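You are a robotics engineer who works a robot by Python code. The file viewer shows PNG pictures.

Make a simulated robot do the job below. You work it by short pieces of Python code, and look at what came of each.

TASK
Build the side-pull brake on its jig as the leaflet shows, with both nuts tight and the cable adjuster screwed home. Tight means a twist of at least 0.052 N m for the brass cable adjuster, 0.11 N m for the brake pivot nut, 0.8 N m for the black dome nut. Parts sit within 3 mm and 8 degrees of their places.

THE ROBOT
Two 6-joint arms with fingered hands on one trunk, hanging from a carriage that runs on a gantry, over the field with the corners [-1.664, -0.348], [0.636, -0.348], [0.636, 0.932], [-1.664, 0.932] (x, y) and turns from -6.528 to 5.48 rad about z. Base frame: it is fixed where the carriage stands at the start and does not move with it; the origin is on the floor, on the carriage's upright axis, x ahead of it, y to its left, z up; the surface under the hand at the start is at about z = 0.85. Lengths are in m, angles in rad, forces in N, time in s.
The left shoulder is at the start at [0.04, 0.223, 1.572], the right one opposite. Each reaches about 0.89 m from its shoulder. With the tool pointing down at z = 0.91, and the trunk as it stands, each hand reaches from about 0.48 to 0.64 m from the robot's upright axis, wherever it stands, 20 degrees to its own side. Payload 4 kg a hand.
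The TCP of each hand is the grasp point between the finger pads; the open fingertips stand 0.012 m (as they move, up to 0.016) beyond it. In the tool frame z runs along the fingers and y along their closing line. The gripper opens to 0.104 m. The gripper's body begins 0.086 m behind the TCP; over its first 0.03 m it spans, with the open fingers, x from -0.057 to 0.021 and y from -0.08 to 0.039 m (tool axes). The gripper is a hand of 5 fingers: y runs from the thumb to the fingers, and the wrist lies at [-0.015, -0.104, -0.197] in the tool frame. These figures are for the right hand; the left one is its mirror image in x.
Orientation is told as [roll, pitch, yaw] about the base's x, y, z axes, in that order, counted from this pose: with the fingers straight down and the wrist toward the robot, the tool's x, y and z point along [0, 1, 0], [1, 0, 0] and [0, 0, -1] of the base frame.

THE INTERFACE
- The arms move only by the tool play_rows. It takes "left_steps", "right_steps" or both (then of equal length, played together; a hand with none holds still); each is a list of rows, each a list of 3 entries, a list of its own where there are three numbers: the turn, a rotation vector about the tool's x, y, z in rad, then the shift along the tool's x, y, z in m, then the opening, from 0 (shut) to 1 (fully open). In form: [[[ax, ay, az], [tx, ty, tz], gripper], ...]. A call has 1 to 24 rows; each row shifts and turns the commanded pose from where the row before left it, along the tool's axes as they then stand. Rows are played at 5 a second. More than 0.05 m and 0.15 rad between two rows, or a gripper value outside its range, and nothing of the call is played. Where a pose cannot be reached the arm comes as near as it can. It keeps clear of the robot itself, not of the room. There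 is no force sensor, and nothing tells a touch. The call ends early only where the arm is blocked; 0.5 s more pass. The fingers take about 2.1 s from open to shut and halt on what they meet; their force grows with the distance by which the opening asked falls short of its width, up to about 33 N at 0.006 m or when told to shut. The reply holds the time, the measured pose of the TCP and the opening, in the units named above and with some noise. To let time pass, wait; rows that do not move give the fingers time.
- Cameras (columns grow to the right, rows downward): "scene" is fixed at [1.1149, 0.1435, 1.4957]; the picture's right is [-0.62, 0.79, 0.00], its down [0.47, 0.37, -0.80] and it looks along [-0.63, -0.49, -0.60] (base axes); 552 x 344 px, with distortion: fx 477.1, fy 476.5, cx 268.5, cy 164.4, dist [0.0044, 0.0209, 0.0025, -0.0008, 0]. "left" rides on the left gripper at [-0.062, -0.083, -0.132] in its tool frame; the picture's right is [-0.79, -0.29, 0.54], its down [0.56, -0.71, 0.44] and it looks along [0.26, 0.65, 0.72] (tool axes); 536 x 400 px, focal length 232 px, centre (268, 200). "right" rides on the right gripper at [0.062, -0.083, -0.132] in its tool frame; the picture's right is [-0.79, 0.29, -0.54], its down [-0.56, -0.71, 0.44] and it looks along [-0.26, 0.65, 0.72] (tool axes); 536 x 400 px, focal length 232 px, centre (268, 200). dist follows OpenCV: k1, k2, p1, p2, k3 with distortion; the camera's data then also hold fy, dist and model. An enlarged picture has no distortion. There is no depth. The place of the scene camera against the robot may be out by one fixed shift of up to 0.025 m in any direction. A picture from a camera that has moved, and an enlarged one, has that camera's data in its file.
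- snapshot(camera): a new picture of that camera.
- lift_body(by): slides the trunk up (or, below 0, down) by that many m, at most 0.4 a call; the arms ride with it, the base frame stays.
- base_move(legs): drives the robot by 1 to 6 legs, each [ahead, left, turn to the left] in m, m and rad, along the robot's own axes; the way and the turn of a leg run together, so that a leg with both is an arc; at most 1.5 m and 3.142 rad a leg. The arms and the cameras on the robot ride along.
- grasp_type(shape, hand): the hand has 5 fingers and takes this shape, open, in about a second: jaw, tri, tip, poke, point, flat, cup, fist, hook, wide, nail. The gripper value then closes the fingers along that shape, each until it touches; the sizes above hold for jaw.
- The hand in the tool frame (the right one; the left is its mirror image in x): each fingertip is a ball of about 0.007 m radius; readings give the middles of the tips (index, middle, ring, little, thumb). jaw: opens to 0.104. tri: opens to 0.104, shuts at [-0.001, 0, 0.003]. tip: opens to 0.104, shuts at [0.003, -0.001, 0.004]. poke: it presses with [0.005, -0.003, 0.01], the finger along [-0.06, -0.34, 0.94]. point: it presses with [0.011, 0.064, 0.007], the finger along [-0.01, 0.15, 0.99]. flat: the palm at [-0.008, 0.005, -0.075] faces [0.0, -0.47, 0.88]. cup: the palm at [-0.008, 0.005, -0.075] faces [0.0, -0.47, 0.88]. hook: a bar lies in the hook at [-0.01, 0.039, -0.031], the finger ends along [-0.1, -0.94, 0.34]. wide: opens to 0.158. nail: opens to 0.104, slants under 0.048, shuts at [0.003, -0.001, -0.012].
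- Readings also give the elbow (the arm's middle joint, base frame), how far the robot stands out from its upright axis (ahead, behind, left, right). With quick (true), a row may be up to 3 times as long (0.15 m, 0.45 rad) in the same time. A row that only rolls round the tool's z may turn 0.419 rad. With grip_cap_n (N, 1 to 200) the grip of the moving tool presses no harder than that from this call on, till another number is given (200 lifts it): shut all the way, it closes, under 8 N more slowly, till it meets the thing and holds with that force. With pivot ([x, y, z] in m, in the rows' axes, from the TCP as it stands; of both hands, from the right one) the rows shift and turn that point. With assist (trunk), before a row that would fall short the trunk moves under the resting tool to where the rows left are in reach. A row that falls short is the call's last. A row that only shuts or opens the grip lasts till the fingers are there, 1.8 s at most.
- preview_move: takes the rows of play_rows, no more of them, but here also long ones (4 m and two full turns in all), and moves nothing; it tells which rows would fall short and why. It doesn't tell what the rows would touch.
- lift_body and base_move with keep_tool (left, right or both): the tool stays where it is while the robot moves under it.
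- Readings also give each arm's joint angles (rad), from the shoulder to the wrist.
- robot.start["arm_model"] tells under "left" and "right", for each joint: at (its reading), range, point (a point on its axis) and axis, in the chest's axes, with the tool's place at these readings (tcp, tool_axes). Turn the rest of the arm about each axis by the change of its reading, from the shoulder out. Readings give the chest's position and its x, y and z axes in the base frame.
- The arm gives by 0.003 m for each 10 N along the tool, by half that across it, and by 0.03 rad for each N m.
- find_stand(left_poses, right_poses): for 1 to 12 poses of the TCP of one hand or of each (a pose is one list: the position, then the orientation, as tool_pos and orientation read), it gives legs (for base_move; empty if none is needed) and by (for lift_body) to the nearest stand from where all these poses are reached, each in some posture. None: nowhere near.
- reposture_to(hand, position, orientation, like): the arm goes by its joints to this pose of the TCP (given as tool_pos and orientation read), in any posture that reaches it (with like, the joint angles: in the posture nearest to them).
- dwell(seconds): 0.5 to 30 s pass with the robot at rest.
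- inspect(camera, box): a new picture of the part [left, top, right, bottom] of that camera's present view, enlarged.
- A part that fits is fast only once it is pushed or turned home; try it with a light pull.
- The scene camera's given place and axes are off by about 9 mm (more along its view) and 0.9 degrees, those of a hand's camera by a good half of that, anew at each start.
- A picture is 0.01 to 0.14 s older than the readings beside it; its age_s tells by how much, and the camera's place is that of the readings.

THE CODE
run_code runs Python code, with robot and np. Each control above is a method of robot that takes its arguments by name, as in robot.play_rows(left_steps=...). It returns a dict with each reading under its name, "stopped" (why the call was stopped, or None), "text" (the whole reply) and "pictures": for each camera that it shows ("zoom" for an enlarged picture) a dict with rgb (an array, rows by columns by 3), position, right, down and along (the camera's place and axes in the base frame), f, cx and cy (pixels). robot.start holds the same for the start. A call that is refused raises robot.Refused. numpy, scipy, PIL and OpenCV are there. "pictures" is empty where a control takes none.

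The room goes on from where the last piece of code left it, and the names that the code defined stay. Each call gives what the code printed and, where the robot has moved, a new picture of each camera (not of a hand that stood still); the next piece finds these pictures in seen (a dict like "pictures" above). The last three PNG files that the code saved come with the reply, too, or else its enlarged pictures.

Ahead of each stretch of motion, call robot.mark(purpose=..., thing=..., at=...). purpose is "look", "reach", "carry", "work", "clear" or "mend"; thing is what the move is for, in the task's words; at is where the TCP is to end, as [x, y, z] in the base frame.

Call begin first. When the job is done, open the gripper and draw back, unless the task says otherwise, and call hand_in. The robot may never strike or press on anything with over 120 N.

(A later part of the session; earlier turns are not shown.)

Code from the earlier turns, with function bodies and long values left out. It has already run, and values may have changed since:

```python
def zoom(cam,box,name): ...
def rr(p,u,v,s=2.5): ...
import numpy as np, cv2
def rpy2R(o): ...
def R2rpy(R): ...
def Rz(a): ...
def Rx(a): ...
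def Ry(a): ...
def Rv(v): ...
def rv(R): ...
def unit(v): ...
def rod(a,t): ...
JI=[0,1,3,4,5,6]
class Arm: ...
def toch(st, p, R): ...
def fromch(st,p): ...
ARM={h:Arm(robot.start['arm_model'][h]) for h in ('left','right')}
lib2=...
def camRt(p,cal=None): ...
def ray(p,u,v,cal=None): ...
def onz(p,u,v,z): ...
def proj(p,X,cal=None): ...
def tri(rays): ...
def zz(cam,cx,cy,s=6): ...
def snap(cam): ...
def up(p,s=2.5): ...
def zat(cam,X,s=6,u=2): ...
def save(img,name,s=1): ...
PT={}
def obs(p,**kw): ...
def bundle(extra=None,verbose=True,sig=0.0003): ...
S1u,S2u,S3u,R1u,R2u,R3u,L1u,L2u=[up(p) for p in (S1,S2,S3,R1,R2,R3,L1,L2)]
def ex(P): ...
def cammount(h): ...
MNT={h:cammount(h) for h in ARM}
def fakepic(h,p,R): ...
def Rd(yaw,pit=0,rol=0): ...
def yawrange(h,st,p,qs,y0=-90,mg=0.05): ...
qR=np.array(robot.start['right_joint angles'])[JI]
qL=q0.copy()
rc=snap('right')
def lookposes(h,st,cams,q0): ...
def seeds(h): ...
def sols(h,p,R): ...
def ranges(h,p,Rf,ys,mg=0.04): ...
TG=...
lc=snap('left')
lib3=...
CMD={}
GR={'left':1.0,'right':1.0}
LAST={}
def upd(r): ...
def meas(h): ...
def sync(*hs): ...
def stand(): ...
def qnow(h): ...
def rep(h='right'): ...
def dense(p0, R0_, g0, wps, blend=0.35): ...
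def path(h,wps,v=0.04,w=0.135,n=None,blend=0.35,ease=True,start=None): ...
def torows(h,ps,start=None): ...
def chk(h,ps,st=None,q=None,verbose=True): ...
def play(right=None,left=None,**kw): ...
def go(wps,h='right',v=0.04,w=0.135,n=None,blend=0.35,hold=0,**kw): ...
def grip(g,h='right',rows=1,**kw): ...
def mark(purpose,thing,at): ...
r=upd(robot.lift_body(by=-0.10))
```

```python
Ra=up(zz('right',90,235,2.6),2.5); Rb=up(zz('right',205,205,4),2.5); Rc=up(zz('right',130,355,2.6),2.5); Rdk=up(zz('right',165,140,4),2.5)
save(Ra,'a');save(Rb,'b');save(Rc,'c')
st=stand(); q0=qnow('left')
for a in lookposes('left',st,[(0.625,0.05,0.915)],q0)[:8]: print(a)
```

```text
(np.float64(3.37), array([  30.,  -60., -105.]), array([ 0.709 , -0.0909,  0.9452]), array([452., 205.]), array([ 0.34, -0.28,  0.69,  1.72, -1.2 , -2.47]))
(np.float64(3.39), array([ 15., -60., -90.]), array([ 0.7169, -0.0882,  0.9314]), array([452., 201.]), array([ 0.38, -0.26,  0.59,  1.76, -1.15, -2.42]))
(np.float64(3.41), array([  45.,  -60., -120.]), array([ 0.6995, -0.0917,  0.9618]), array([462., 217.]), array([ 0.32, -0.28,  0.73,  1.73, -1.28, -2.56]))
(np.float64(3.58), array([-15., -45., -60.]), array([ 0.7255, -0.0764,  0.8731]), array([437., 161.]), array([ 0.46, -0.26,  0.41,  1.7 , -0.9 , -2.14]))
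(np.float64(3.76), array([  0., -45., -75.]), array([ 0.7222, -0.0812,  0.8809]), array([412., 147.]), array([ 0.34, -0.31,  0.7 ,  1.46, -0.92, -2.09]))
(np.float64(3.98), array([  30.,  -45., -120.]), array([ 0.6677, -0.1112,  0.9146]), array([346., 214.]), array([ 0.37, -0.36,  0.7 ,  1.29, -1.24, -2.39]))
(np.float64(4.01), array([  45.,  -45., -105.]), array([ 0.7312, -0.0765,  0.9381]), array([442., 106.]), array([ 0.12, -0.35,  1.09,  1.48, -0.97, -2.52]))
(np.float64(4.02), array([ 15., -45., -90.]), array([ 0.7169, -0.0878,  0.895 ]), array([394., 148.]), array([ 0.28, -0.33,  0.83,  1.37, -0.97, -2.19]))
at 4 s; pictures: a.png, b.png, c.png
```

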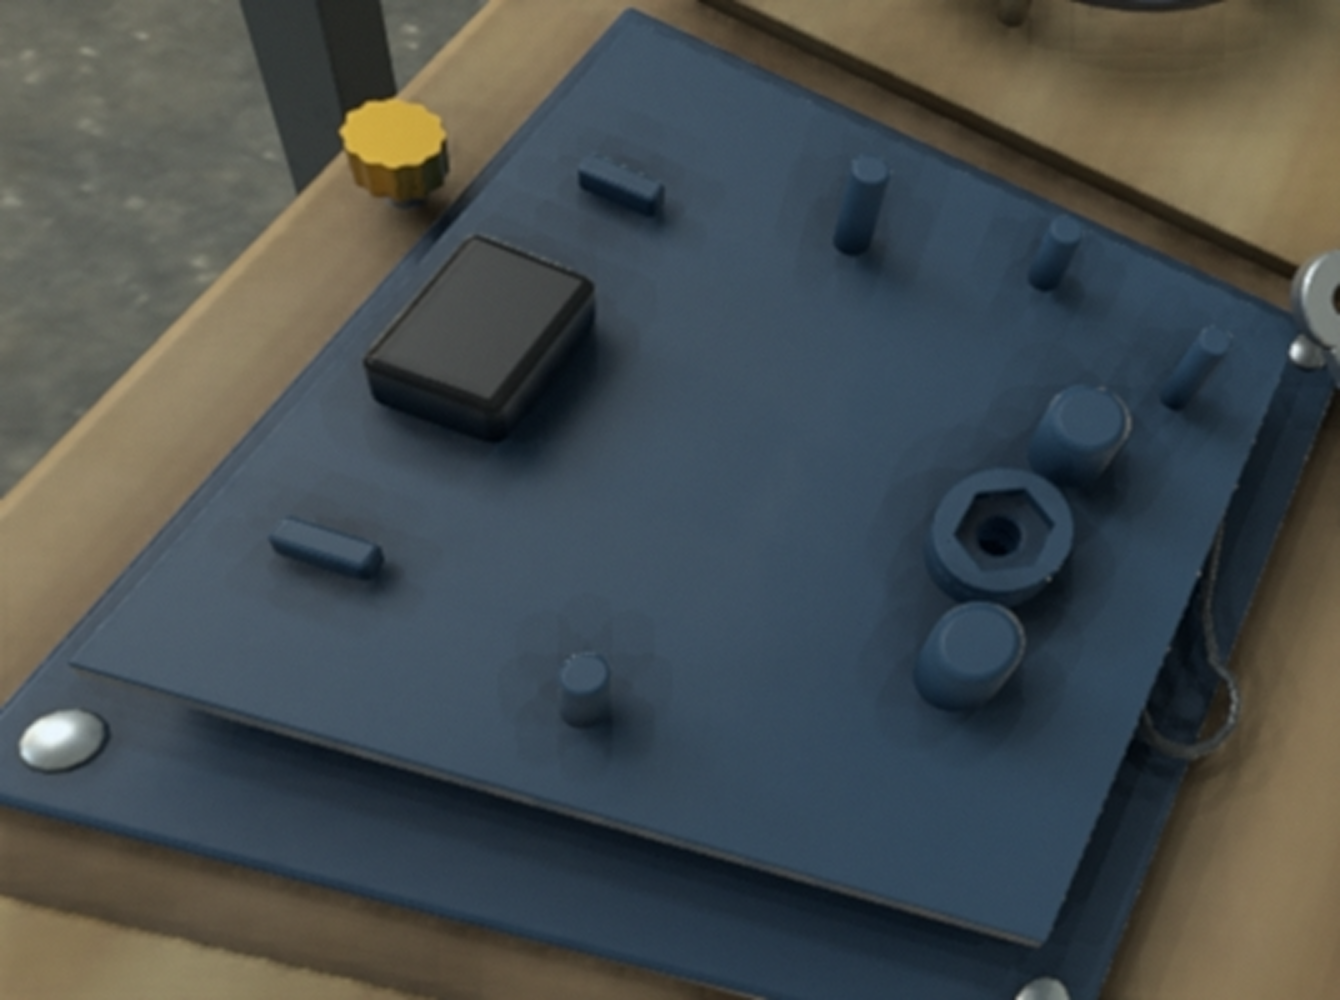

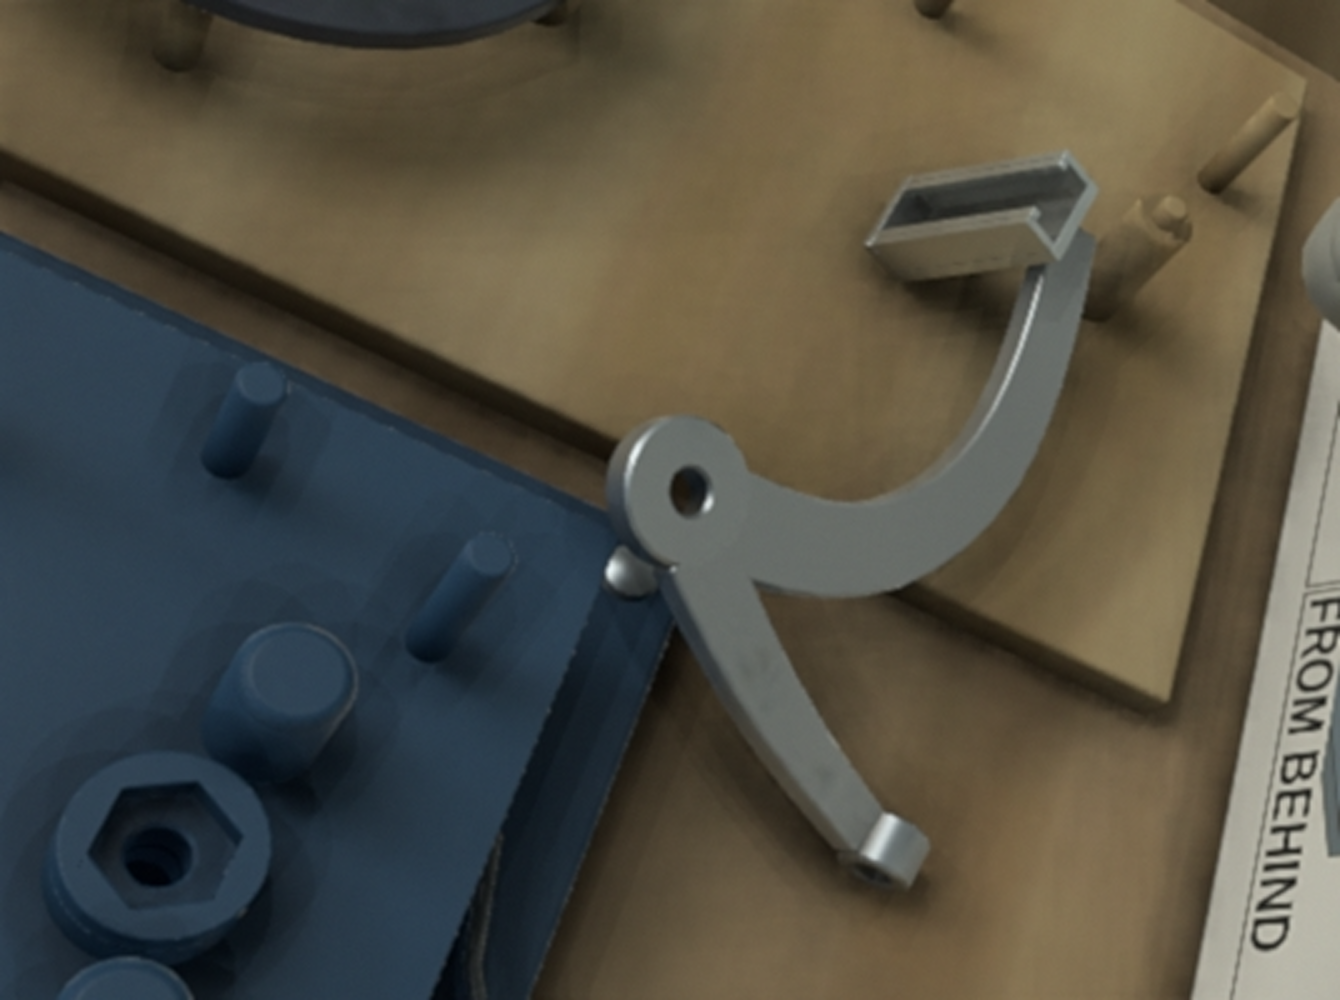

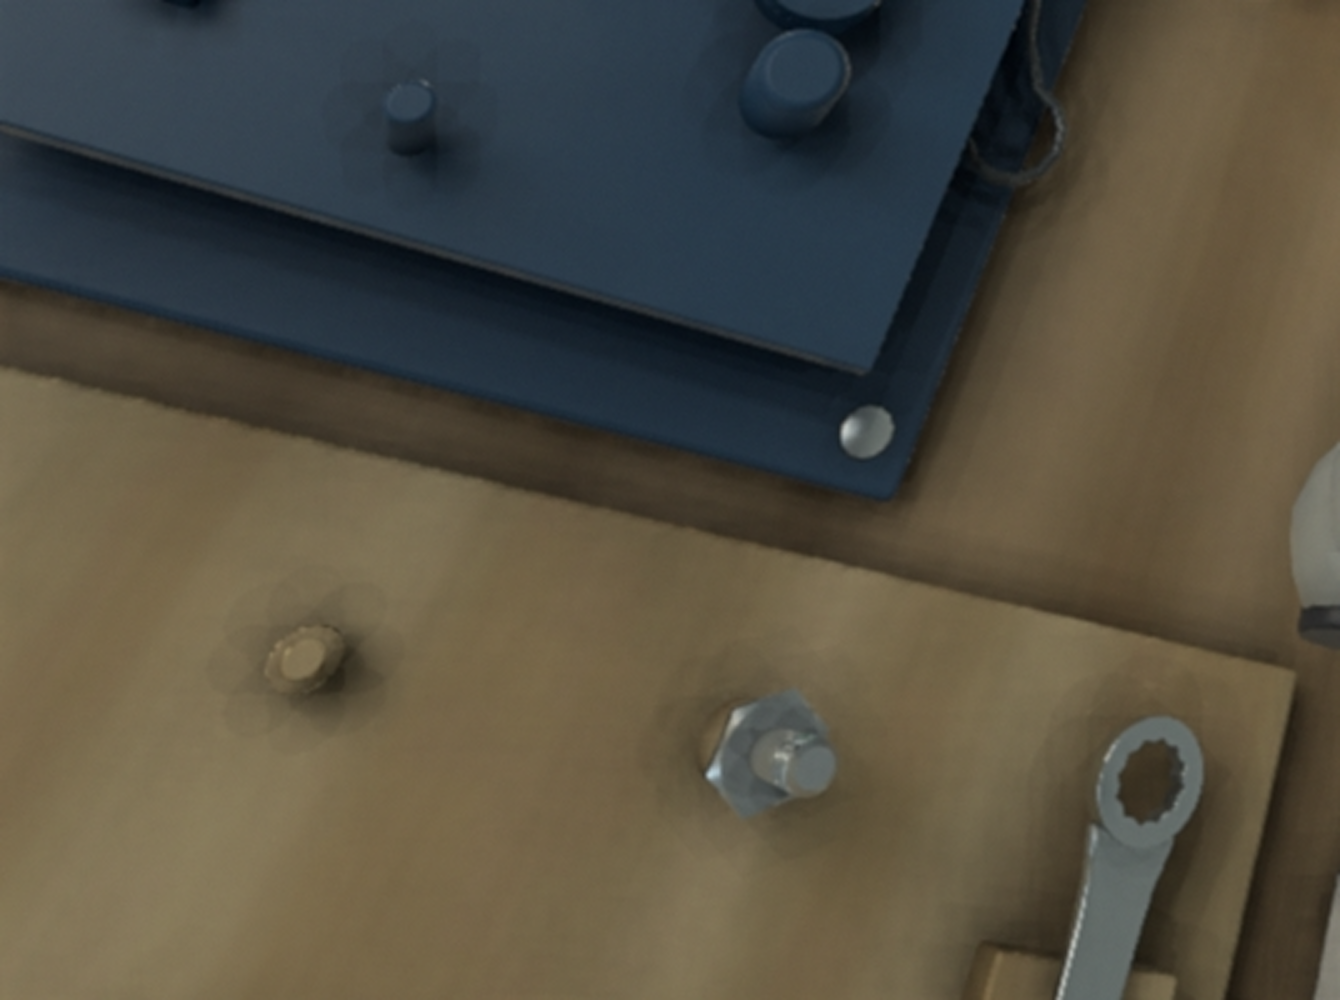

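```python
obs(Ra,adjtop=(393,133),pinC=(869,168),pinB=(1065,231),pinA=(1214,341),pinD=(585,673),postL=(1090,418),postR=(979,640),hexsock=(1003,526),topFR=(68,660),topBR=(1042,941),topFL=(630,8),rivFR=(63,739))
obs(Rc,peg4=(299,659),bolttop=(810,767),ring=(1152,781),rivBR=(867,431))
obs(R3u,rivBR=(398,881))
obs(Rb,rivBL=(632,571),silhole=(692,491)); obs(R3u,silhole=(957,174))
st=stand(); q0=qnow('left')
R=Rd(-82,-56,5); p=np.array([0.622,0.045,0.908])-R@MNT['left'][0]
q,e=ARM['left'].ik(*toch(st,p,R),np.array([0.38,-0.26,0.59,1.76,-1.15,-2.42])); print(p,q,e)
for t in np.linspace(0,1,6):
    pp,RR=ARM['left'].fk(q0+(q-q0)*t); print(fromch(st,pp))
mark('look','washers under the jig',p)
r=upd(robot.reposture_to(hand='left',position=p.tolist(),orientation=R2rpy(R).tolist(),like=np.insert(q,2,0).tolist())); CMD['left']=(p,R); rep('left')
Lt=zat('left',[0.612,-0.25,0.87],4,2.5); save(Lt,'a')
```

```text
[ 0.7134 -0.0945  0.9067] [ 0.3401 -0.2818  0.6679  1.6547 -1.0596 -2.268 ] 0.005113114415951167
[0.8872 0.0453 0.8812]
[0.9164 0.0342 0.8882]
[0.9163 0.0046 0.9035]
[ 0.881  -0.0356  0.9162]
[ 0.8109 -0.0719  0.9194]
[ 0.7133 -0.0879  0.913 ]
Traceback (most recent call last):
  File "code24", line 12, in <module>
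    r=upd(robot.reposture_to(hand='left',position=p.tolist(),orientation=R2rpy(R).tolist(),like=np.insert(q,2,0).tolist())); CMD['left']=(p,R); rep('left')
          ~~~~~~~~~~~~~~~~~~^^^^^^^^^^^^^^^^^^^^^^^^^^^^^^^^^^^^^^^^^^^^^^^^^^^^^^^^^^^^^^^^^^^^^^^^^^^^^^^^^^^^^^^^^^^^^^
Refused: it found no way there; nothing moved
at 4 s; pictures: scene
```

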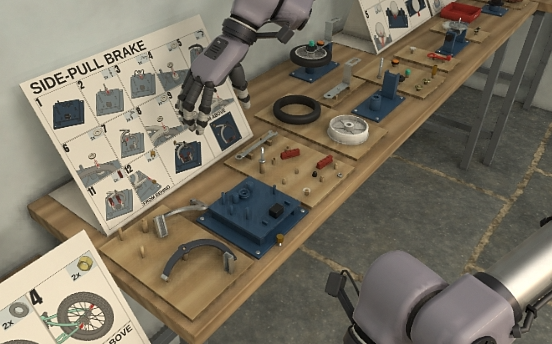

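```python
for yaw,pit,rol in [(-90,-60,15),(-90,-55,15),(-85,-55,10),(-80,-60,5),(-75,-60,0)]:
  for cam in [(0.625,0.06,0.915),(0.625,0.07,0.92)]:
    R=Rd(yaw,pit,rol); p=np.array(cam)-R@MNT['left'][0]
    q,e=ARM['left'].ik(*toch(st,p,R),np.array([0.38,-0.26,0.79,1.76,-1.15,-2.42]))
    A=ARM['left'].fk(q,True); J=np.vstack([np.cross(A[3],A[0]-A[2]).T,0.3*A[3].T])
    print(yaw,pit,rol,p,q.round(2),round(e,4),np.linalg.svd(J)[1][-1].round(4))
R=Rd(-85,-55,10); p=np.array((0.625,0.07,0.92))-R@MNT['left'][0]
q,e=ARM['left'].ik(*toch(st,p,R),np.array([0.38,-0.26,0.79,1.76,-1.15,-2.42])); assert e<1e-4
mark('look','washers under the jig',p)
r=upd(robot.reposture_to(hand='left',position=p.tolist(),orientation=R2rpy(R).tolist(),like=np.insert(q,2,0).tolist())); CMD['left']=(p,R); rep('left')
Lt=zat('left',[0.612,-0.25,0.87],4,2.5); save(Lt,'a')
```

```text
-90 -60 15 [ 0.7169 -0.0782  0.9314] [ 0.34 -0.25  0.67  1.74 -1.15 -2.37] 0.0 0.0294
-90 -60 15 [ 0.7169 -0.0682  0.9364] [ 0.28 -0.25  0.8   1.7  -1.16 -2.29] 0.0 0.0417
-90 -55 15 [ 0.7169 -0.0791  0.9193] [ 0.3  -0.28  0.76  1.61 -1.09 -2.3 ] 0.0 0.0385
-90 -55 15 [ 0.7169 -0.0691  0.9243] [ 0.25 -0.27  0.87  1.58 -1.1  -2.23] 0.0 0.0484
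-85 -55 10 [ 0.7192 -0.0777  0.9149] [ 0.32 -0.27  0.73  1.64 -1.07 -2.27] 0.0 0.0349
-85 -55 10 [ 0.7192 -0.0677  0.9199] [ 0.27 -0.26  0.84  1.6  -1.08 -2.2 ] 0.0 0.0456
-80 -60 5 [ 0.7212 -0.0759  0.9243] [ 0.39 -0.24  0.57  1.8  -1.13 -2.36] 0.0 0.0194
-80 -60 5 [ 0.7212 -0.0659  0.9293] [ 0.31 -0.24  0.73  1.74 -1.13 -2.26] 0.0 0.0355
-75 -60 0 [ 0.7231 -0.0747  0.9214] [ 0.43 -0.24  0.48  1.84 -1.13 -2.37] 0.0 0.0099
-75 -60 0 [ 0.7231 -0.0647  0.9264] [ 0.32 -0.23  0.69  1.77 -1.12 -2.25] 0.0 0.0315
Traceback (most recent call last):
  File "code25", line 11, in <module>
    r=upd(robot.reposture_to(hand='left',position=p.tolist(),orientation=R2rpy(R).tolist(),like=np.insert(q,2,0).tolist())); CMD['left']=(p,R); rep('left')
          ~~~~~~~~~~~~~~~~~~^^^^^^^^^^^^^^^^^^^^^^^^^^^^^^^^^^^^^^^^^^^^^^^^^^^^^^^^^^^^^^^^^^^^^^^^^^^^^^^^^^^^^^^^^^^^^^
Refused: it found no way there; nothing moved
at 4 s; pictures: scene
```

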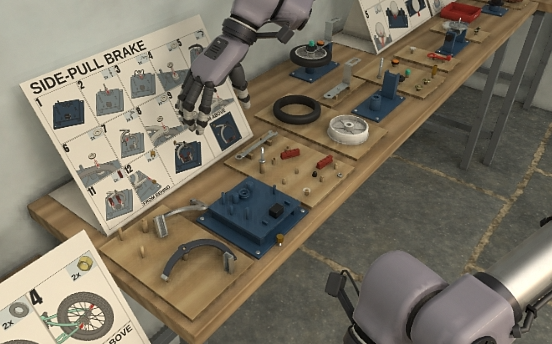

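```python
def jpath(h,q1,n,g=None):
    st=stand(); q0=qnow(h); out=[]
    p0,R0_=ARM[h].fk(q0); dp=CMD[h][0]-fromch(st,p0)
    for t in np.linspace(0,1,n+1)[1:]:
        t=t*t*(3-2*t)*0.5+0.5*t
        pp,RR=ARM[h].fk(q0+(q1-q0)*t); out.append((fromch(st,pp)+dp*(1-t),Rz(st[2])@RR,GR[h] if g is None else g))
    return out
ps=jpath('left',q,20)
print(robot.preview_move(left_steps=torows('left',ps))['text'])
print(robot.preview_move(left_steps=torows('left',[(p,R,1)]))['text'])
```

```text
left hand would fall short: row 5, 6, 7, 8, 9, 10, 11, 12, 13, 14, 15, 16, 17, 18, 19, 20 (row 5: the arm would meet the robot's body; short by 0.007 m and 0.087 rad; no clear posture reaches the last pose from here; with assist the robot looks for a place from which the rows are in reach)
left fingertips at the last pose, as now bent (base frame): [[0.712, -0.107, 0.966], [0.732, -0.103, 0.968], [0.752, -0.095, 0.972], [0.77, -0.073, 0.982], [0.716, -0.037, 0.871]]
left hand would fall short: row 1 (row 1: the arm would meet the robot's body; short by 0.202 m and 1.518 rad; no clear posture reaches the last pose from here; with assist the robot looks for a place from which the rows are in reach)
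left fingertips at the last pose, as now bent (base frame): [[0.712, -0.107, 0.965], [0.732, -0.103, 0.968], [0.752, -0.095, 0.972], [0.77, -0.073, 0.981], [0.716, -0.036, 0.871]]
at 4 s; pictures: scene
```

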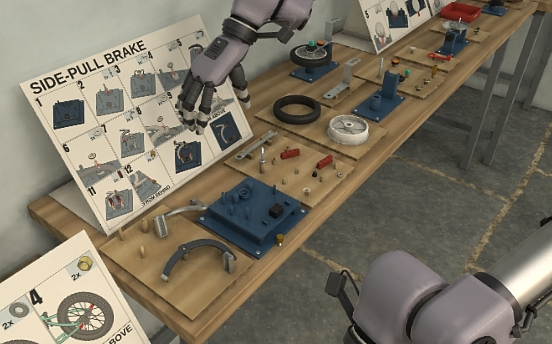

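```python
def prevq(h,q,n=12):
    return robot.preview_move(**{h+'_steps':torows(h,jpath(h,q,n))})['text'].split('\n')[0]
for q1 in (-0.4,0,0.3,0.6):
    for q2 in (0.2,0.1,0.0,-0.1,-0.2,-0.3):
        t=prevq('right',np.array([q1,q2,1.2,0.3,-0.8,0.8]))
        print(q1,q2,t[:150])
        if 'short' in t and 'body' in t: break
```

```text
-0.4 0.2 every row is in reach
-0.4 0.1 every row is in reach
-0.4 0.0 every row is in reach
-0.4 -0.1 every row is in reach
-0.4 -0.2 right hand would fall short: row 12 (row 12: the arm would meet the robot's body; short by 0.01 m and 0.017 rad; another posture of the arm reaches th
0 0.2 every row is in reach
0 0.1 every row is in reach
0 0.0 every row is in reach
0 -0.1 every row is in reach
0 -0.2 right hand would fall short: row 12 (row 12: the arm would meet the robot's body; short by 0.003 m and 0.0 rad; another posture of the arm reaches the
0.3 0.2 every row is in reach
0.3 0.1 every row is in reach
0.3 0.0 every row is in reach
0.3 -0.1 every row is in reach
0.3 -0.2 right hand would fall short: row 12 (row 12: the arm would meet the robot's body; short by 0.007 m and 0.017 rad; another posture of the arm reaches t
0.6 0.2 every row is in reach
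0.6 0.1 every row is in reach
0.6 0.0 every row is in reach
0.6 -0.1 every row is in reach
0.6 -0.2 every row is in reach
0.6 -0.3 every row is in reach
at 4 s; pictures: scene
```

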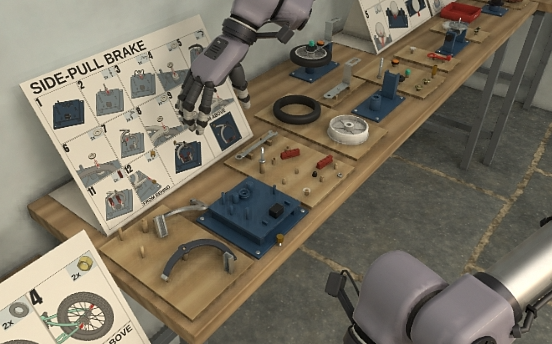

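```python
for h in ARM: ARM[h].rng[1,0]=-0.175
st=stand(); res=[]
T=np.array([[0.57,-0.21,0.86],[0.655,-0.21,0.86],[0.61,-0.34,0.86],[0.606,-0.305,0.97]])
for yaw in range(-110,-20,10):
  for pit in (-50,-60,-70):
    for rol in range(-60,31,15):
      R=Rd(yaw,pit,rol)
      for cam in [(0.615,0.06,0.915),(0.615,0.09,0.92),(0.615,0.12,0.925)]:
        p=np.array(cam)-R@MNT['left'][0]; uv=proj(fakepic('left',p,R),T)
        if uv[:,0].max()>520 or uv[:,0].min()<325 or uv[:,1].min()<10 or uv[:,1].max()>380: continue
        q,e=ARM['left'].ik(*toch(st,p,R),np.array([0.3,-0.1,0.79,1.76,-1.15,-2.1]),it=25)
        if e<1e-4 and ARM['left'].margin(q)>0.02: res.append((cam[1],np.abs(q-q0).sum().round(2),yaw,pit,rol,p,q.round(2),uv.mean(0).round()))
res.sort(key=lambda a:a[:2])
for cy in (0.06,0.09,0.12):
    for a in [a for a in res if a[0]==cy][:4]: print(a)
```

```text
(0.12, np.float64(3.88), -70, -70, -15, array([ 0.6929, -0.0245,  0.9545]), array([ 0.33, -0.15,  0.66,  1.89, -1.4 , -2.16]), array([425., 264.]))
(0.12, np.float64(3.91), -50, -60, -30, array([ 0.7112, -0.0162,  0.9252]), array([ 0.28, -0.15,  0.73,  1.87, -1.21, -2.01]), array([440., 229.]))
(0.12, np.float64(4.06), -40, -50, -45, array([ 0.7029, -0.0198,  0.9018]), array([ 0.44, -0.14,  0.38,  1.9 , -1.22, -1.96]), array([416., 228.]))
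at 4 s; pictures: none, as the robot has not moved
```

```python
_,_,yaw,pit,rol,p,q,_=[a for a in res if a[2]==-50][0]; R=Rd(yaw,pit,rol)
q,e=ARM['left'].ik(*toch(st,p,R),q)
mark('look','washers under the jig',p)
r=upd(robot.reposture_to(hand='left',position=p.tolist(),orientation=R2rpy(R).tolist(),like=np.insert(q,2,0).tolist())); CMD['left']=(p,R); rep('left')
Lt=zat('left',[0.612,-0.25,0.87],4,2.5); save(Lt,'a')
```

```text
left t=6.9 pos [ 0.7108 -0.0163  0.924 ] rpy [-29.4 -59.9 -50.3] w 0.1036 err mm [-0.4 -0.1 -1.2] deg [ 0.25 -0.19  0.22] q [ 0.27 -0.15  0.74  1.87 -1.21 -2.01] zc 1.4721
at 7 s; pictures: scene, left, a.png
```

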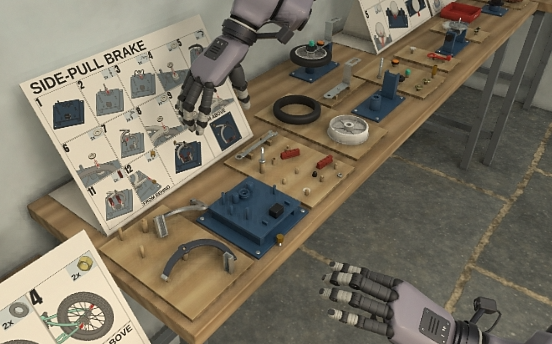

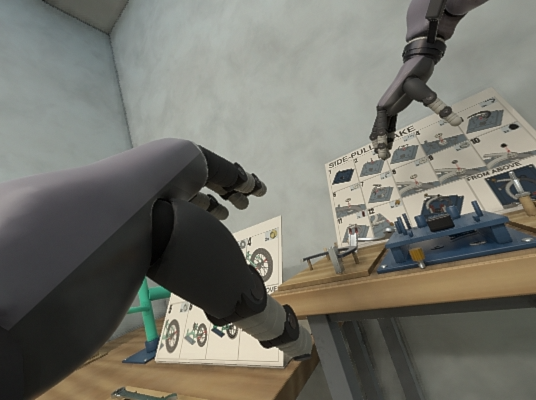

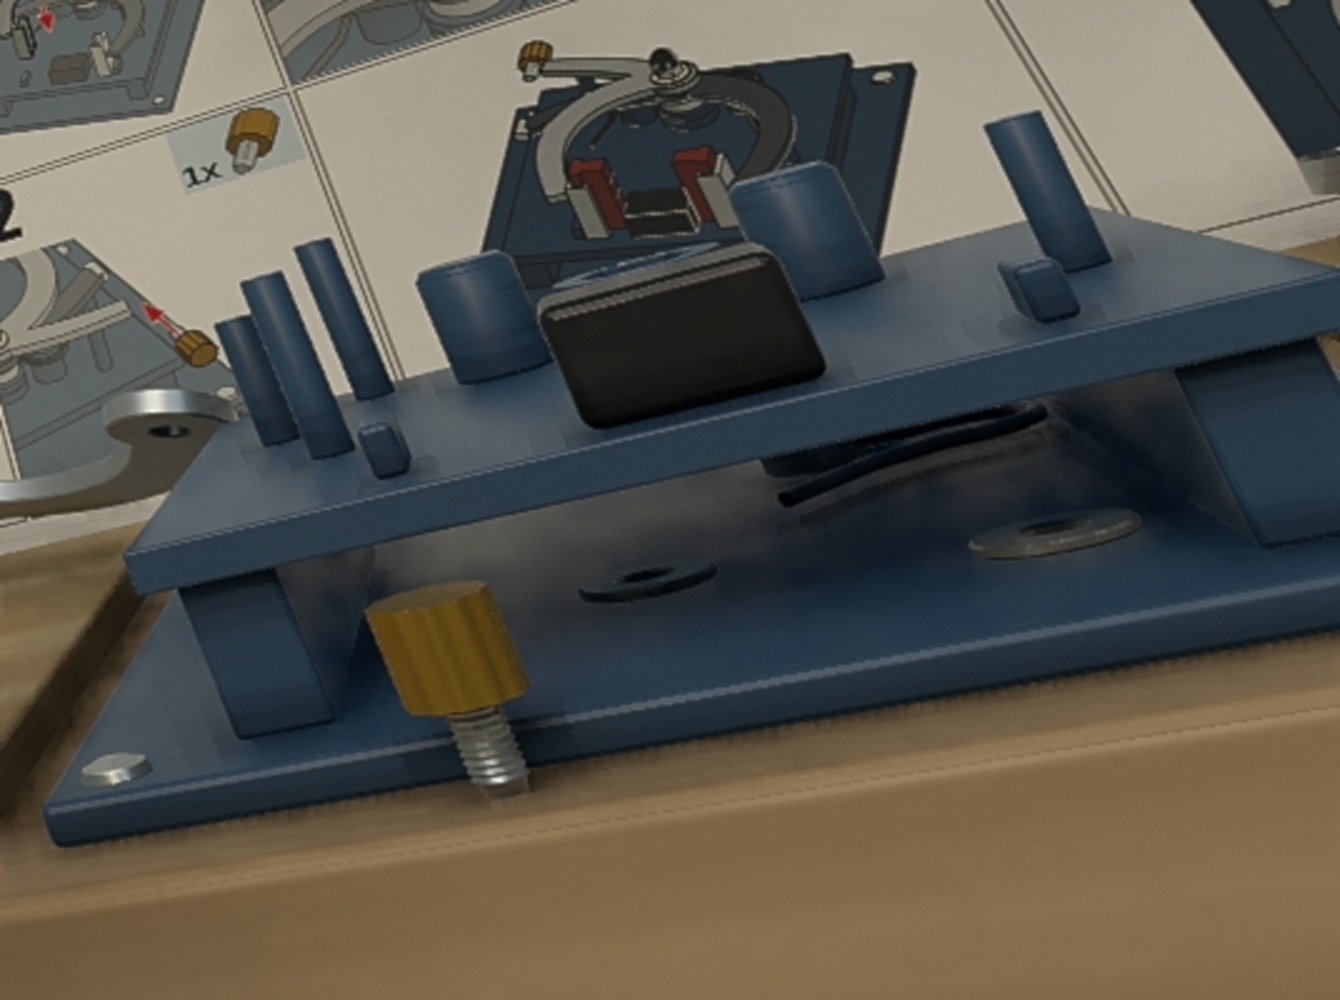

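```python
La=zat('left',[0.625,-0.23,0.865],6,2.5); Lb=zat('left',[0.575,-0.23,0.865],6,2.5); Lc=zat('left',[0.50,-0.30,0.89],5,2.5)
def br(p,g=0.6): return (255*(p['rgb']/255.)**g).astype(np.uint8)
save(br(La),'a');save(br(Lb),'b');save(Lc,'c')
```

```text
at 7 s; pictures: a.png, b.png, c.png
```

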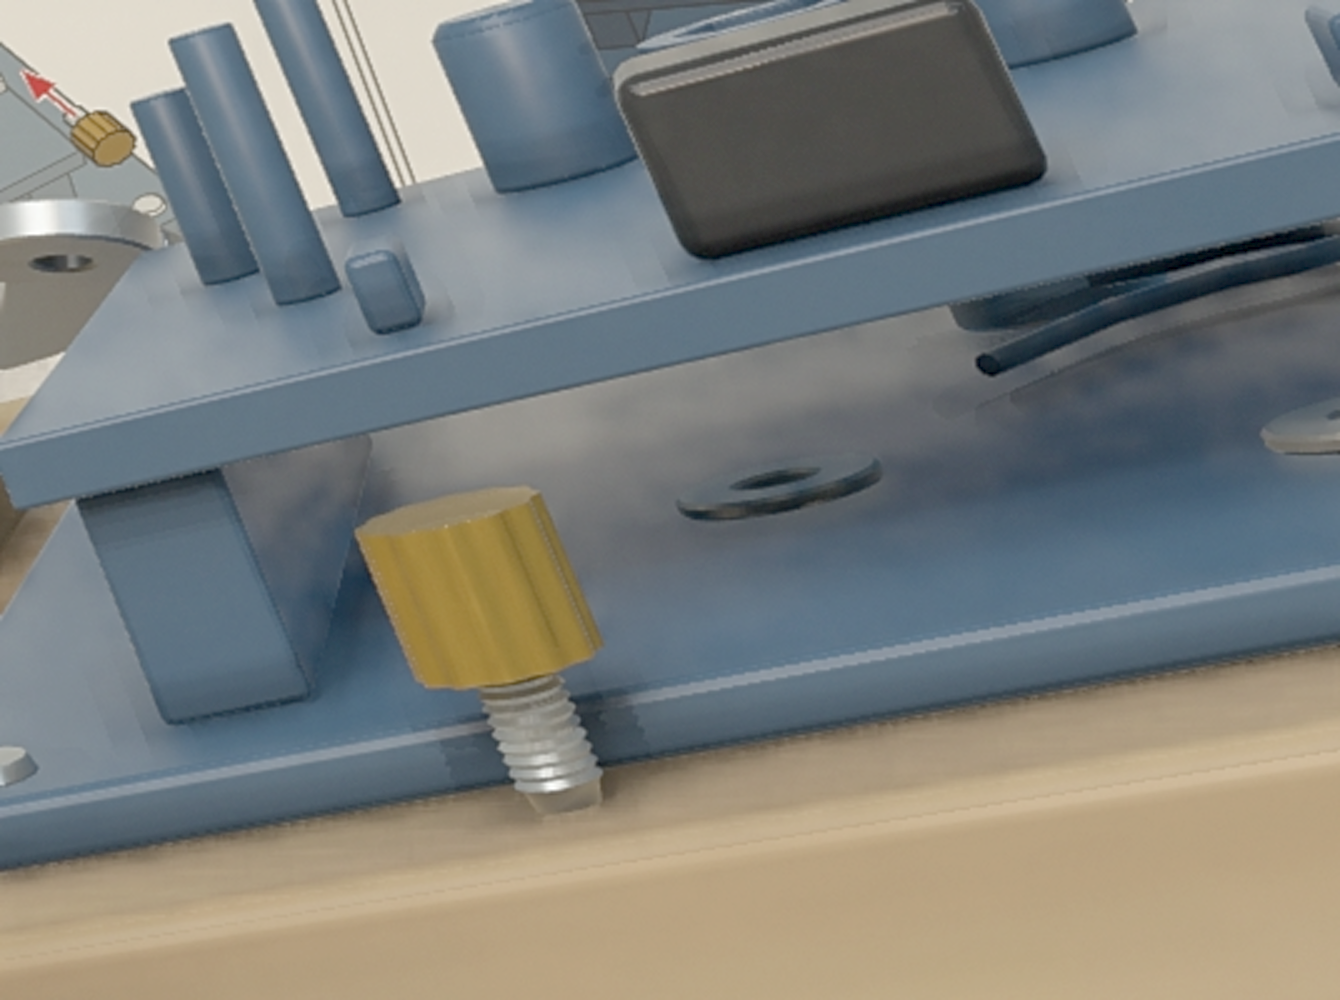

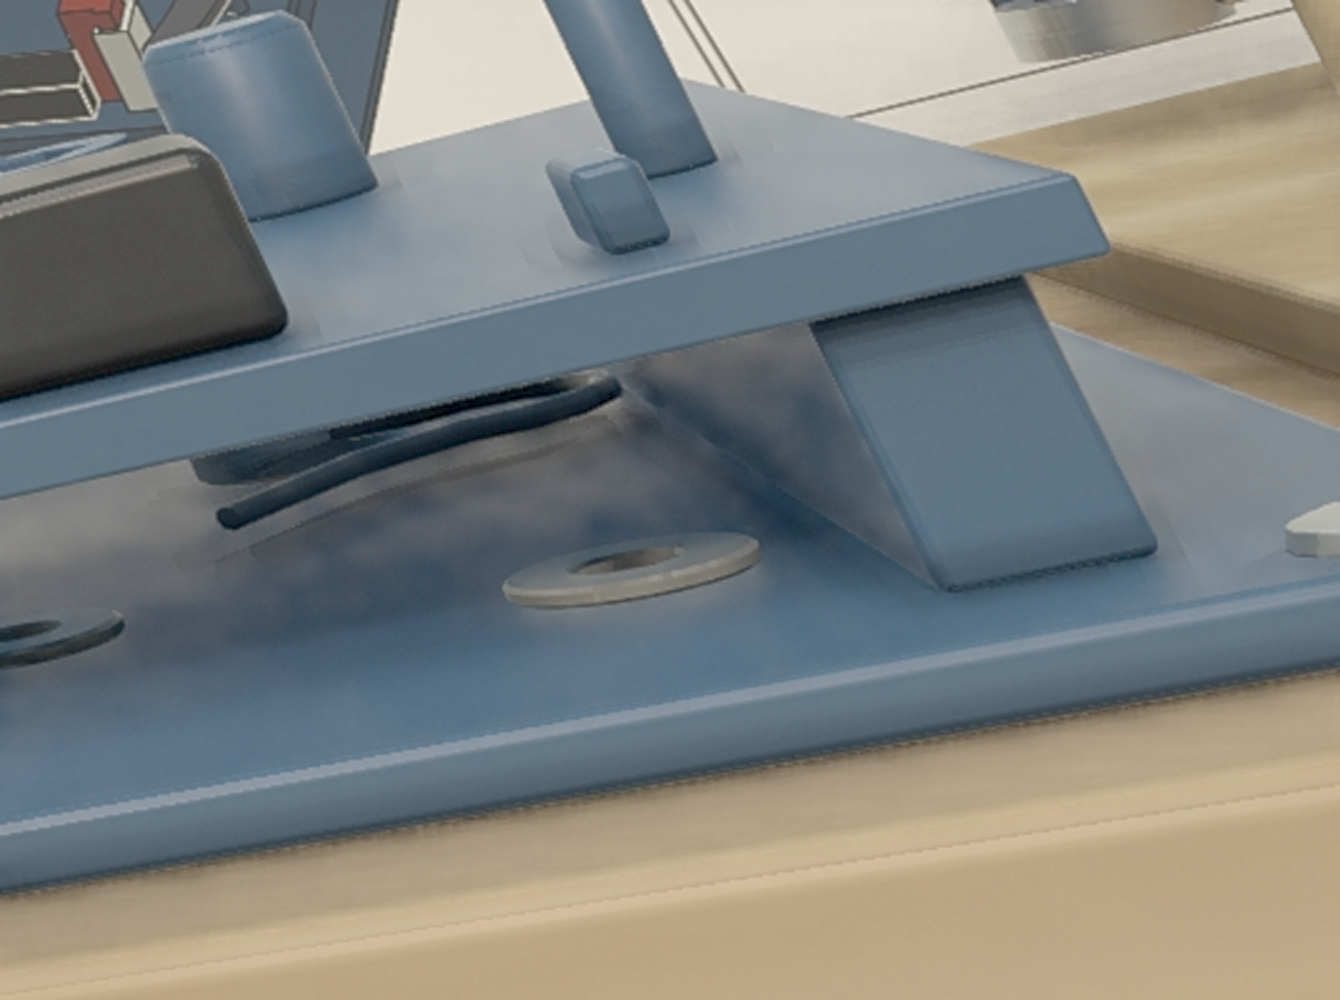

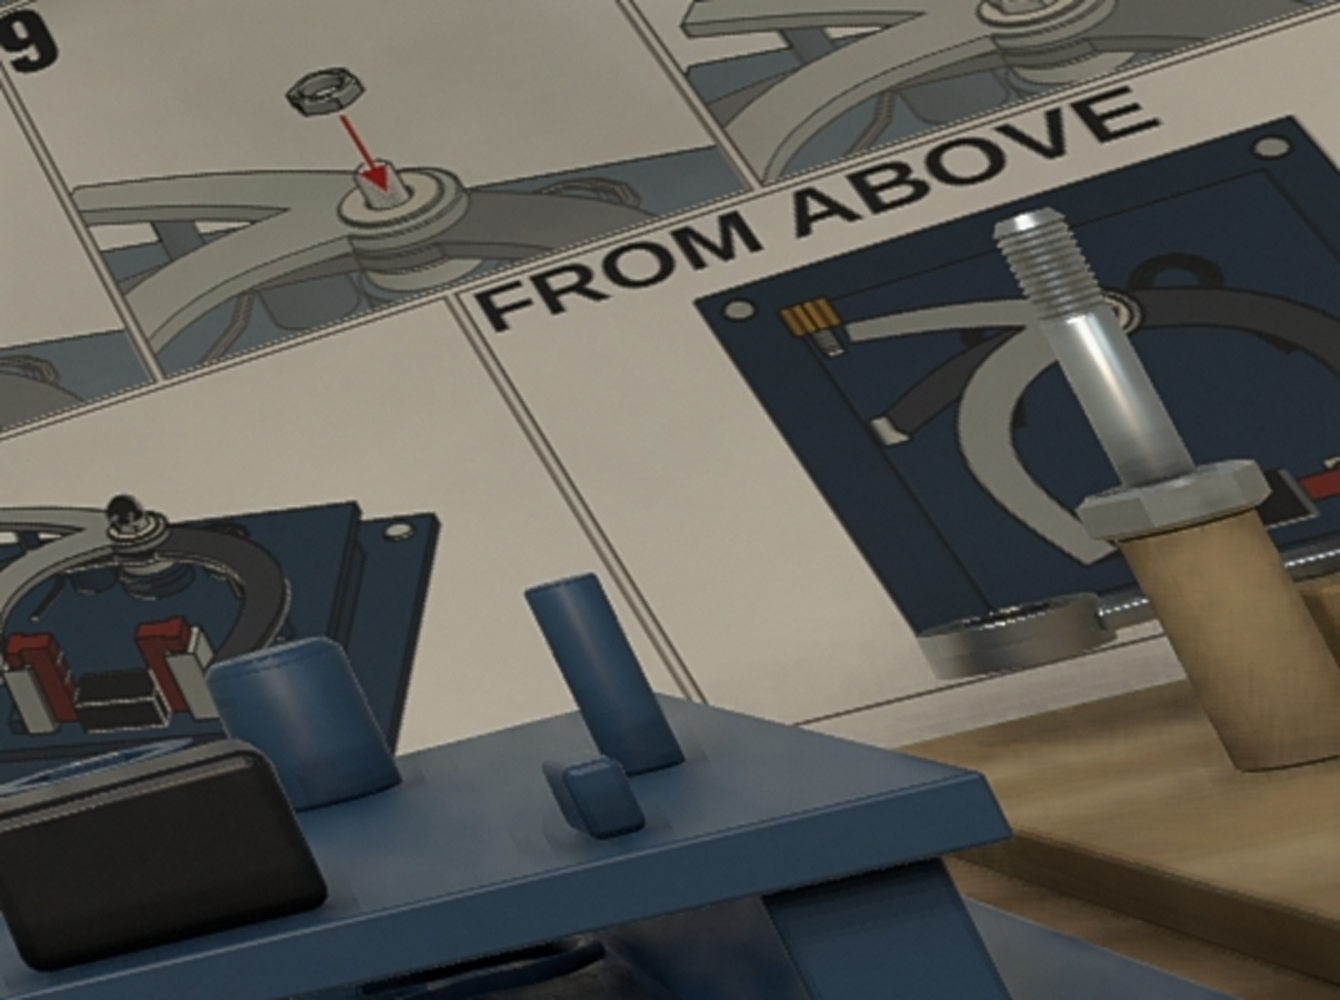

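```python
obs(Lt,adjtop=(426,598),pinA=(313,242),pinB=(233,320),pinC=(261,277),pinD=(1013,119),postL=(462,260),postR=(783,173),topFL=(123,557),rivFL=(114,764),topBR=(1097,207))
obs(Lb,topFR=(1075,177))
obs(Lc,bolttop=(1026,214))
def ex(P):
    r=[]
    for g in (['topFL','topBL','topBR','topFR'],['rivFL','rivFR','rivBL','rivBR'],['postL','postR'],['pinA','pinC'],['pinB','pinD'],['peg1','peg4','peg5'],['brdFL','b2FR']):
        z=np.array([P[k][2] for k in g]); r+=list((z-z.mean())/0.0004)
    return r
lib2=lib2.replace("[(c[0],round(e*1000,1)) for k,c,e in d if k==n]","' '.join('%s%.1f'%(c[0],e*1000) for k,c,e in d if k==n)").replace("OBS=[]   # (name,pic,u,v)\nPT={}\n","").replace("CAL={c:np.zeros(6) for c in ('scene','left','right')}\n","")
exec(lib2)
_=bundle(ex)
def ony(p,u,v,y):
    o,d=ray(p,u,v); return o+d*(y-o[1])/d[1]
yf=PT['topFR'][1]
print('underside',ony(Lb,1110,250,yf),ony(La,17,507,yf))
for y in (yf-0.003,yf-0.005):
  print('rail',ony(Lb,945,590,y),ony(Lb,1157,550,y),ony(La,312,697,y),ony(La,168,723,y))
ims=[zz('scene',x,y,6)['rgb'] for x,y in ((150,65),(85,150),(160,118))]
save(np.vstack(ims),'a',1.5)
```

```text
scene [-0.0079  0.0001 -0.0068  0.0067  0.0182 -0.006 ] +- [0.0042 0.0034 0.003  0.0031 0.0039 0.0033]
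left [-0.0036 -0.003   0.0018  0.0004 -0.0029  0.0003] +- [0.0032 0.0026 0.0021 0.0024 0.0013 0.0008]
right [-0.0012  0.0027  0.0088 -0.0031  0.0022 -0.003 ] +- [0.0012 0.0021 0.0024 0.0008 0.0023 0.0012]
adjtop [ 0.6394 -0.1928  0.8734] +- [1.4 1.2 1.8] s0.5 r0.3 l0.1 r0.3 l0.0
b2FR [ 0.7014 -0.2008  0.8575] +- [1.5 1.2 1.9] l0.0 s0.1
bolttop [ 0.5016 -0.3448  0.924 ] +- [1.3 1.3 1.8] r0.2 s0.5 r0.3 l0.1
brdFL [ 0.5264 -0.2004  0.8576] +- [1.4 1.4 1.8] r0.0 s0.2
darkhole [ 0.7707 -0.2973  0.8838] +- [1.5 1.1 1.9] r0.1 l0.1 s0.2
disc [ 0.4069 -0.3476  0.8747] +- [1.3 1.4 2. ] r0.0 s0.1
hexsock [ 0.6061 -0.3047  0.8948] +- [1.4 1.2 1.9] s0.5 r0.3 r0.3
nut [ 0.4097 -0.209   0.8636] +- [1.4 1.5 1.9] r0.0 s0.0
peg1 [ 0.502  -0.2298  0.8721] +- [1.4 1.4 1.8] r0.1 s0.5
peg2 [ 0.4471 -0.23    0.8727] +- [1.4 1.5 1.9] r0.0 s0.0
peg3 [ 0.392  -0.2301  0.872 ] +- [1.4 1.5 1.9] r0.0 s0.1
peg4 [ 0.5016 -0.2866  0.8719] +- [1.3 1.3 1.8] r0.2 s0.7 r0.2
peg5 [ 0.4566 -0.2872  0.8718] +- [1.4 1.4 1.8] r0.1 s0.5
pinA [ 0.6459 -0.3217  0.9103] +- [1.4 1.2 1.8] s0.1 r0.1 r0.2 l0.1
pinB [ 0.6578 -0.2907  0.9034] +- [1.4 1.2 1.8] s0.3 r0.1 r0.3 l0.3
pinC [ 0.649  -0.2599  0.9101] +- [1.4 1.2 1.8] s0.2 r0.2 r0.0 l0.1
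pinD [ 0.5635 -0.265   0.9033] +- [1.3 1.3 1.8] s0.4 r0.3 r0.2 l0.2
postL [ 0.6268 -0.3087  0.9018] +- [1.3 1.2 1.8] s0.5 r0.2 r0.2 l0.1
postR [ 0.5852 -0.3089  0.9018] +- [1.3 1.2 1.8] s0.8 r0.2 r0.3 l0.4
ring [ 0.5064 -0.4053  0.8756] +- [1.3 1.3 1.9] r0.3 s0.3 r0.3
rivBL [ 0.6815 -0.3456  0.8585] +- [1.4 1.2 1.8] s0.2 r0.3 r0.2
rivBR [ 0.5454 -0.3458  0.8585] +- [1.3 1.3 1.8] r0.1 r0.1
rivFL [ 0.6818 -0.2088  0.8584] +- [1.4 1.2 1.8] s0.3 l0.1 l0.2
rivFR [ 0.5453 -0.2089  0.8584] +- [1.4 1.3 1.8] s0.4 r0.4 r0.4
silhole [ 0.6788 -0.3442  0.8891] +- [1.6 1.2 2.1] r0.0 r0.0
topBL [ 0.671  -0.3386  0.883 ] +- [1.5 1.2 1.8] s0.8 r0.2
topBR [ 0.5505 -0.3382  0.8831] +- [1.3 1.3 1.8] s0.8 r0.3 r0.1 l0.3
topFL [ 0.6719 -0.2109  0.8831] +- [1.4 1.2 1.8] s0.1 r0.6 l0.2 r1.7 l0.1
topFR [ 0.5509 -0.2116  0.883 ] +- [1.4 1.3 1.7] s0.3 r0.3 r0.3 l0.1
tube [ 0.4618 -0.3444  0.872 ] +- [1.3 1.4 1.9] r0.0 s0.1
washer [ 0.492  -0.2366  0.8605] +- [1.4 1.4 1.9] r0.0 s0.1
underside [ 0.5511 -0.2116  0.8778] [ 0.6717 -0.2116  0.8779]
rail [ 0.5666 -0.2146  0.8573] [ 0.5554 -0.2146  0.8573] [ 0.6561 -0.2146  0.8573] [ 0.6673 -0.2146  0.8574]
rail [ 0.5663 -0.2166  0.8569] [ 0.5551 -0.2166  0.8569] [ 0.6563 -0.2166  0.8569] [ 0.6677 -0.2166  0.857 ]
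at 7 s; pictures: a.png
```

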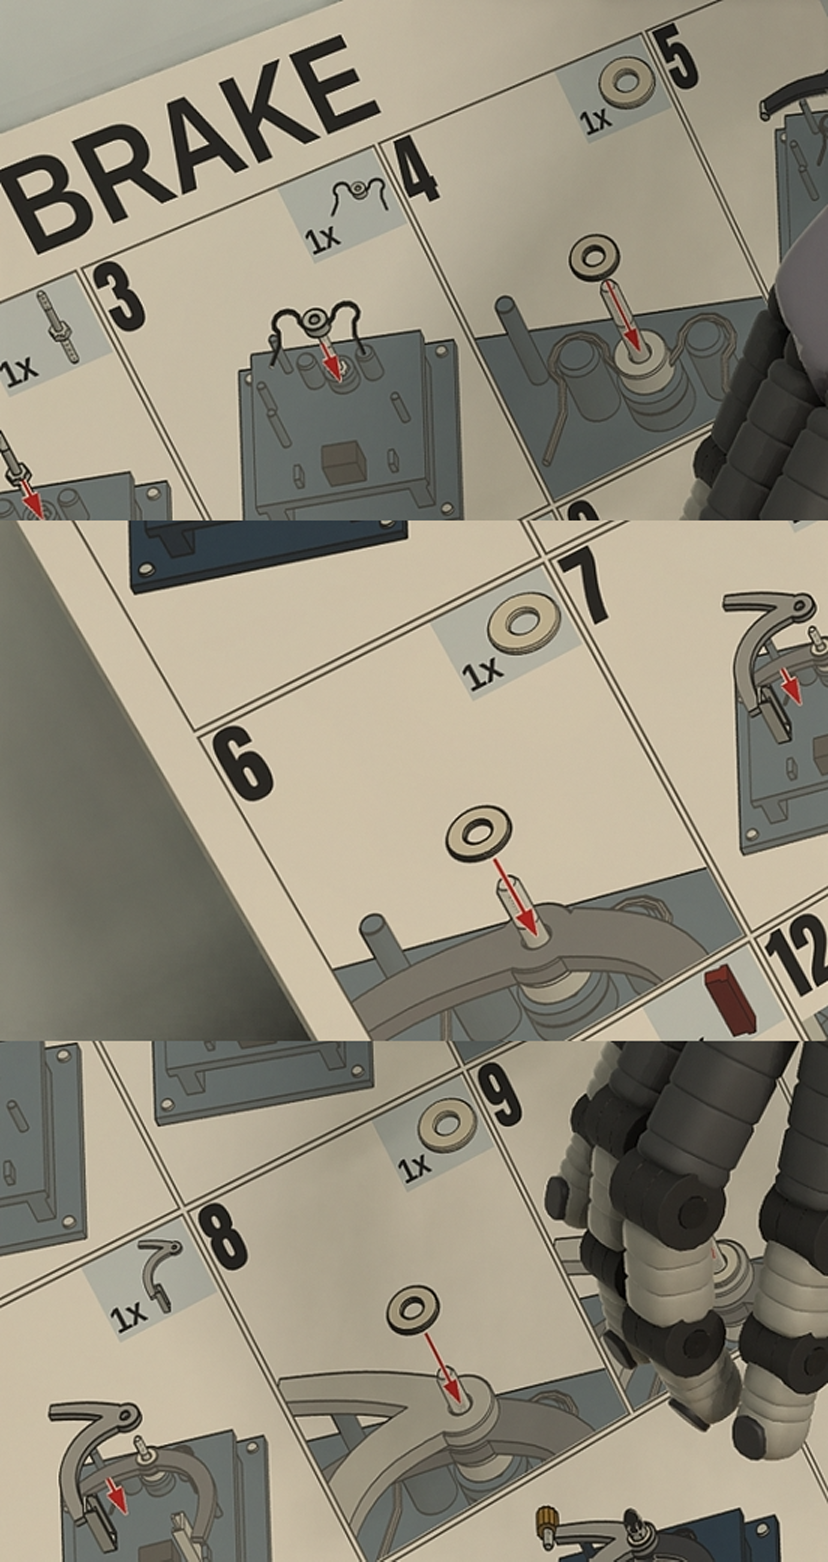

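```python
ZB=0.8572
for nm,p,a,b,c,d in (('steel',La,(678,505),(881,460),(730,489),(819,469)),('white',Lb,(503,591),(760,542),(569,573),(683,549))):
    A,B,C,D=[onz(p,*x,ZB+0.0012) for x in (a,b,c,d)]
    y=(A[1]+B[1])/2; A,B,C,D=[ony(p,*x,y) for x in (a,b,c,d)]
    print(nm,(A+B)/2,np.linalg.norm(A-B),np.linalg.norm(C-D))
w=zat('scene',PT['washer'],6,2)
print('board washer',np.linalg.norm(onz(S2u,715,636,0.859)-onz(S2u,796,634,0.859)))
print('spring leg end',onz(Lb,228,518,ZB+0.004),onz(Lb,228,518,ZB+0.005),'collar',onz(Lb,215,484,ZB))
BL=np.array([0.8174,-0.4533,0.853]);BR=np.array([0.403,-0.455,0.853]);TR=np.array([0.4054,-0.6002,1.1164])
ex_=unit(BR-BL); ey_=TR-BR; ey_=unit(ey_-ex_*(ey_@ex_)); nrm=np.cross(ex_,ey_)
def rect(cam,px,py,size=0.095,N=600):
    p0=snap(cam); o,d=ray(p0,px,py); X=o+d*((BL-o)@nrm)/(d@nrm)
    p=zz(cam,px,py,4.5)
    g=(np.arange(N)/N-.5)*size; G=X+g[None,:,None]*ex_-g[:,None,None]*ey_
    uv=proj(p,G).astype(np.float32)
    return cv2.remap(p['rgb'],uv[...,0],uv[...,1],cv2.INTER_CUBIC)
save(np.hstack([rect('scene',172,74,0.08,520),rect('scene',95,150,0.08,520),rect('scene',163,118,0.08,520)]),'a')
```

```text
steel [ 0.6201 -0.2601  0.8584] 0.01570724916639396 0.006901399554401974
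white [ 0.5801 -0.238   0.8584] 0.015903610830222934 0.007120983409100565
board washer 0.016535181146597414
spring leg end [ 0.6016 -0.2806  0.8612] [ 0.6018 -0.2746  0.8622] collar [ 0.6004 -0.3259  0.8572]
at 7 s; pictures: a.png
```

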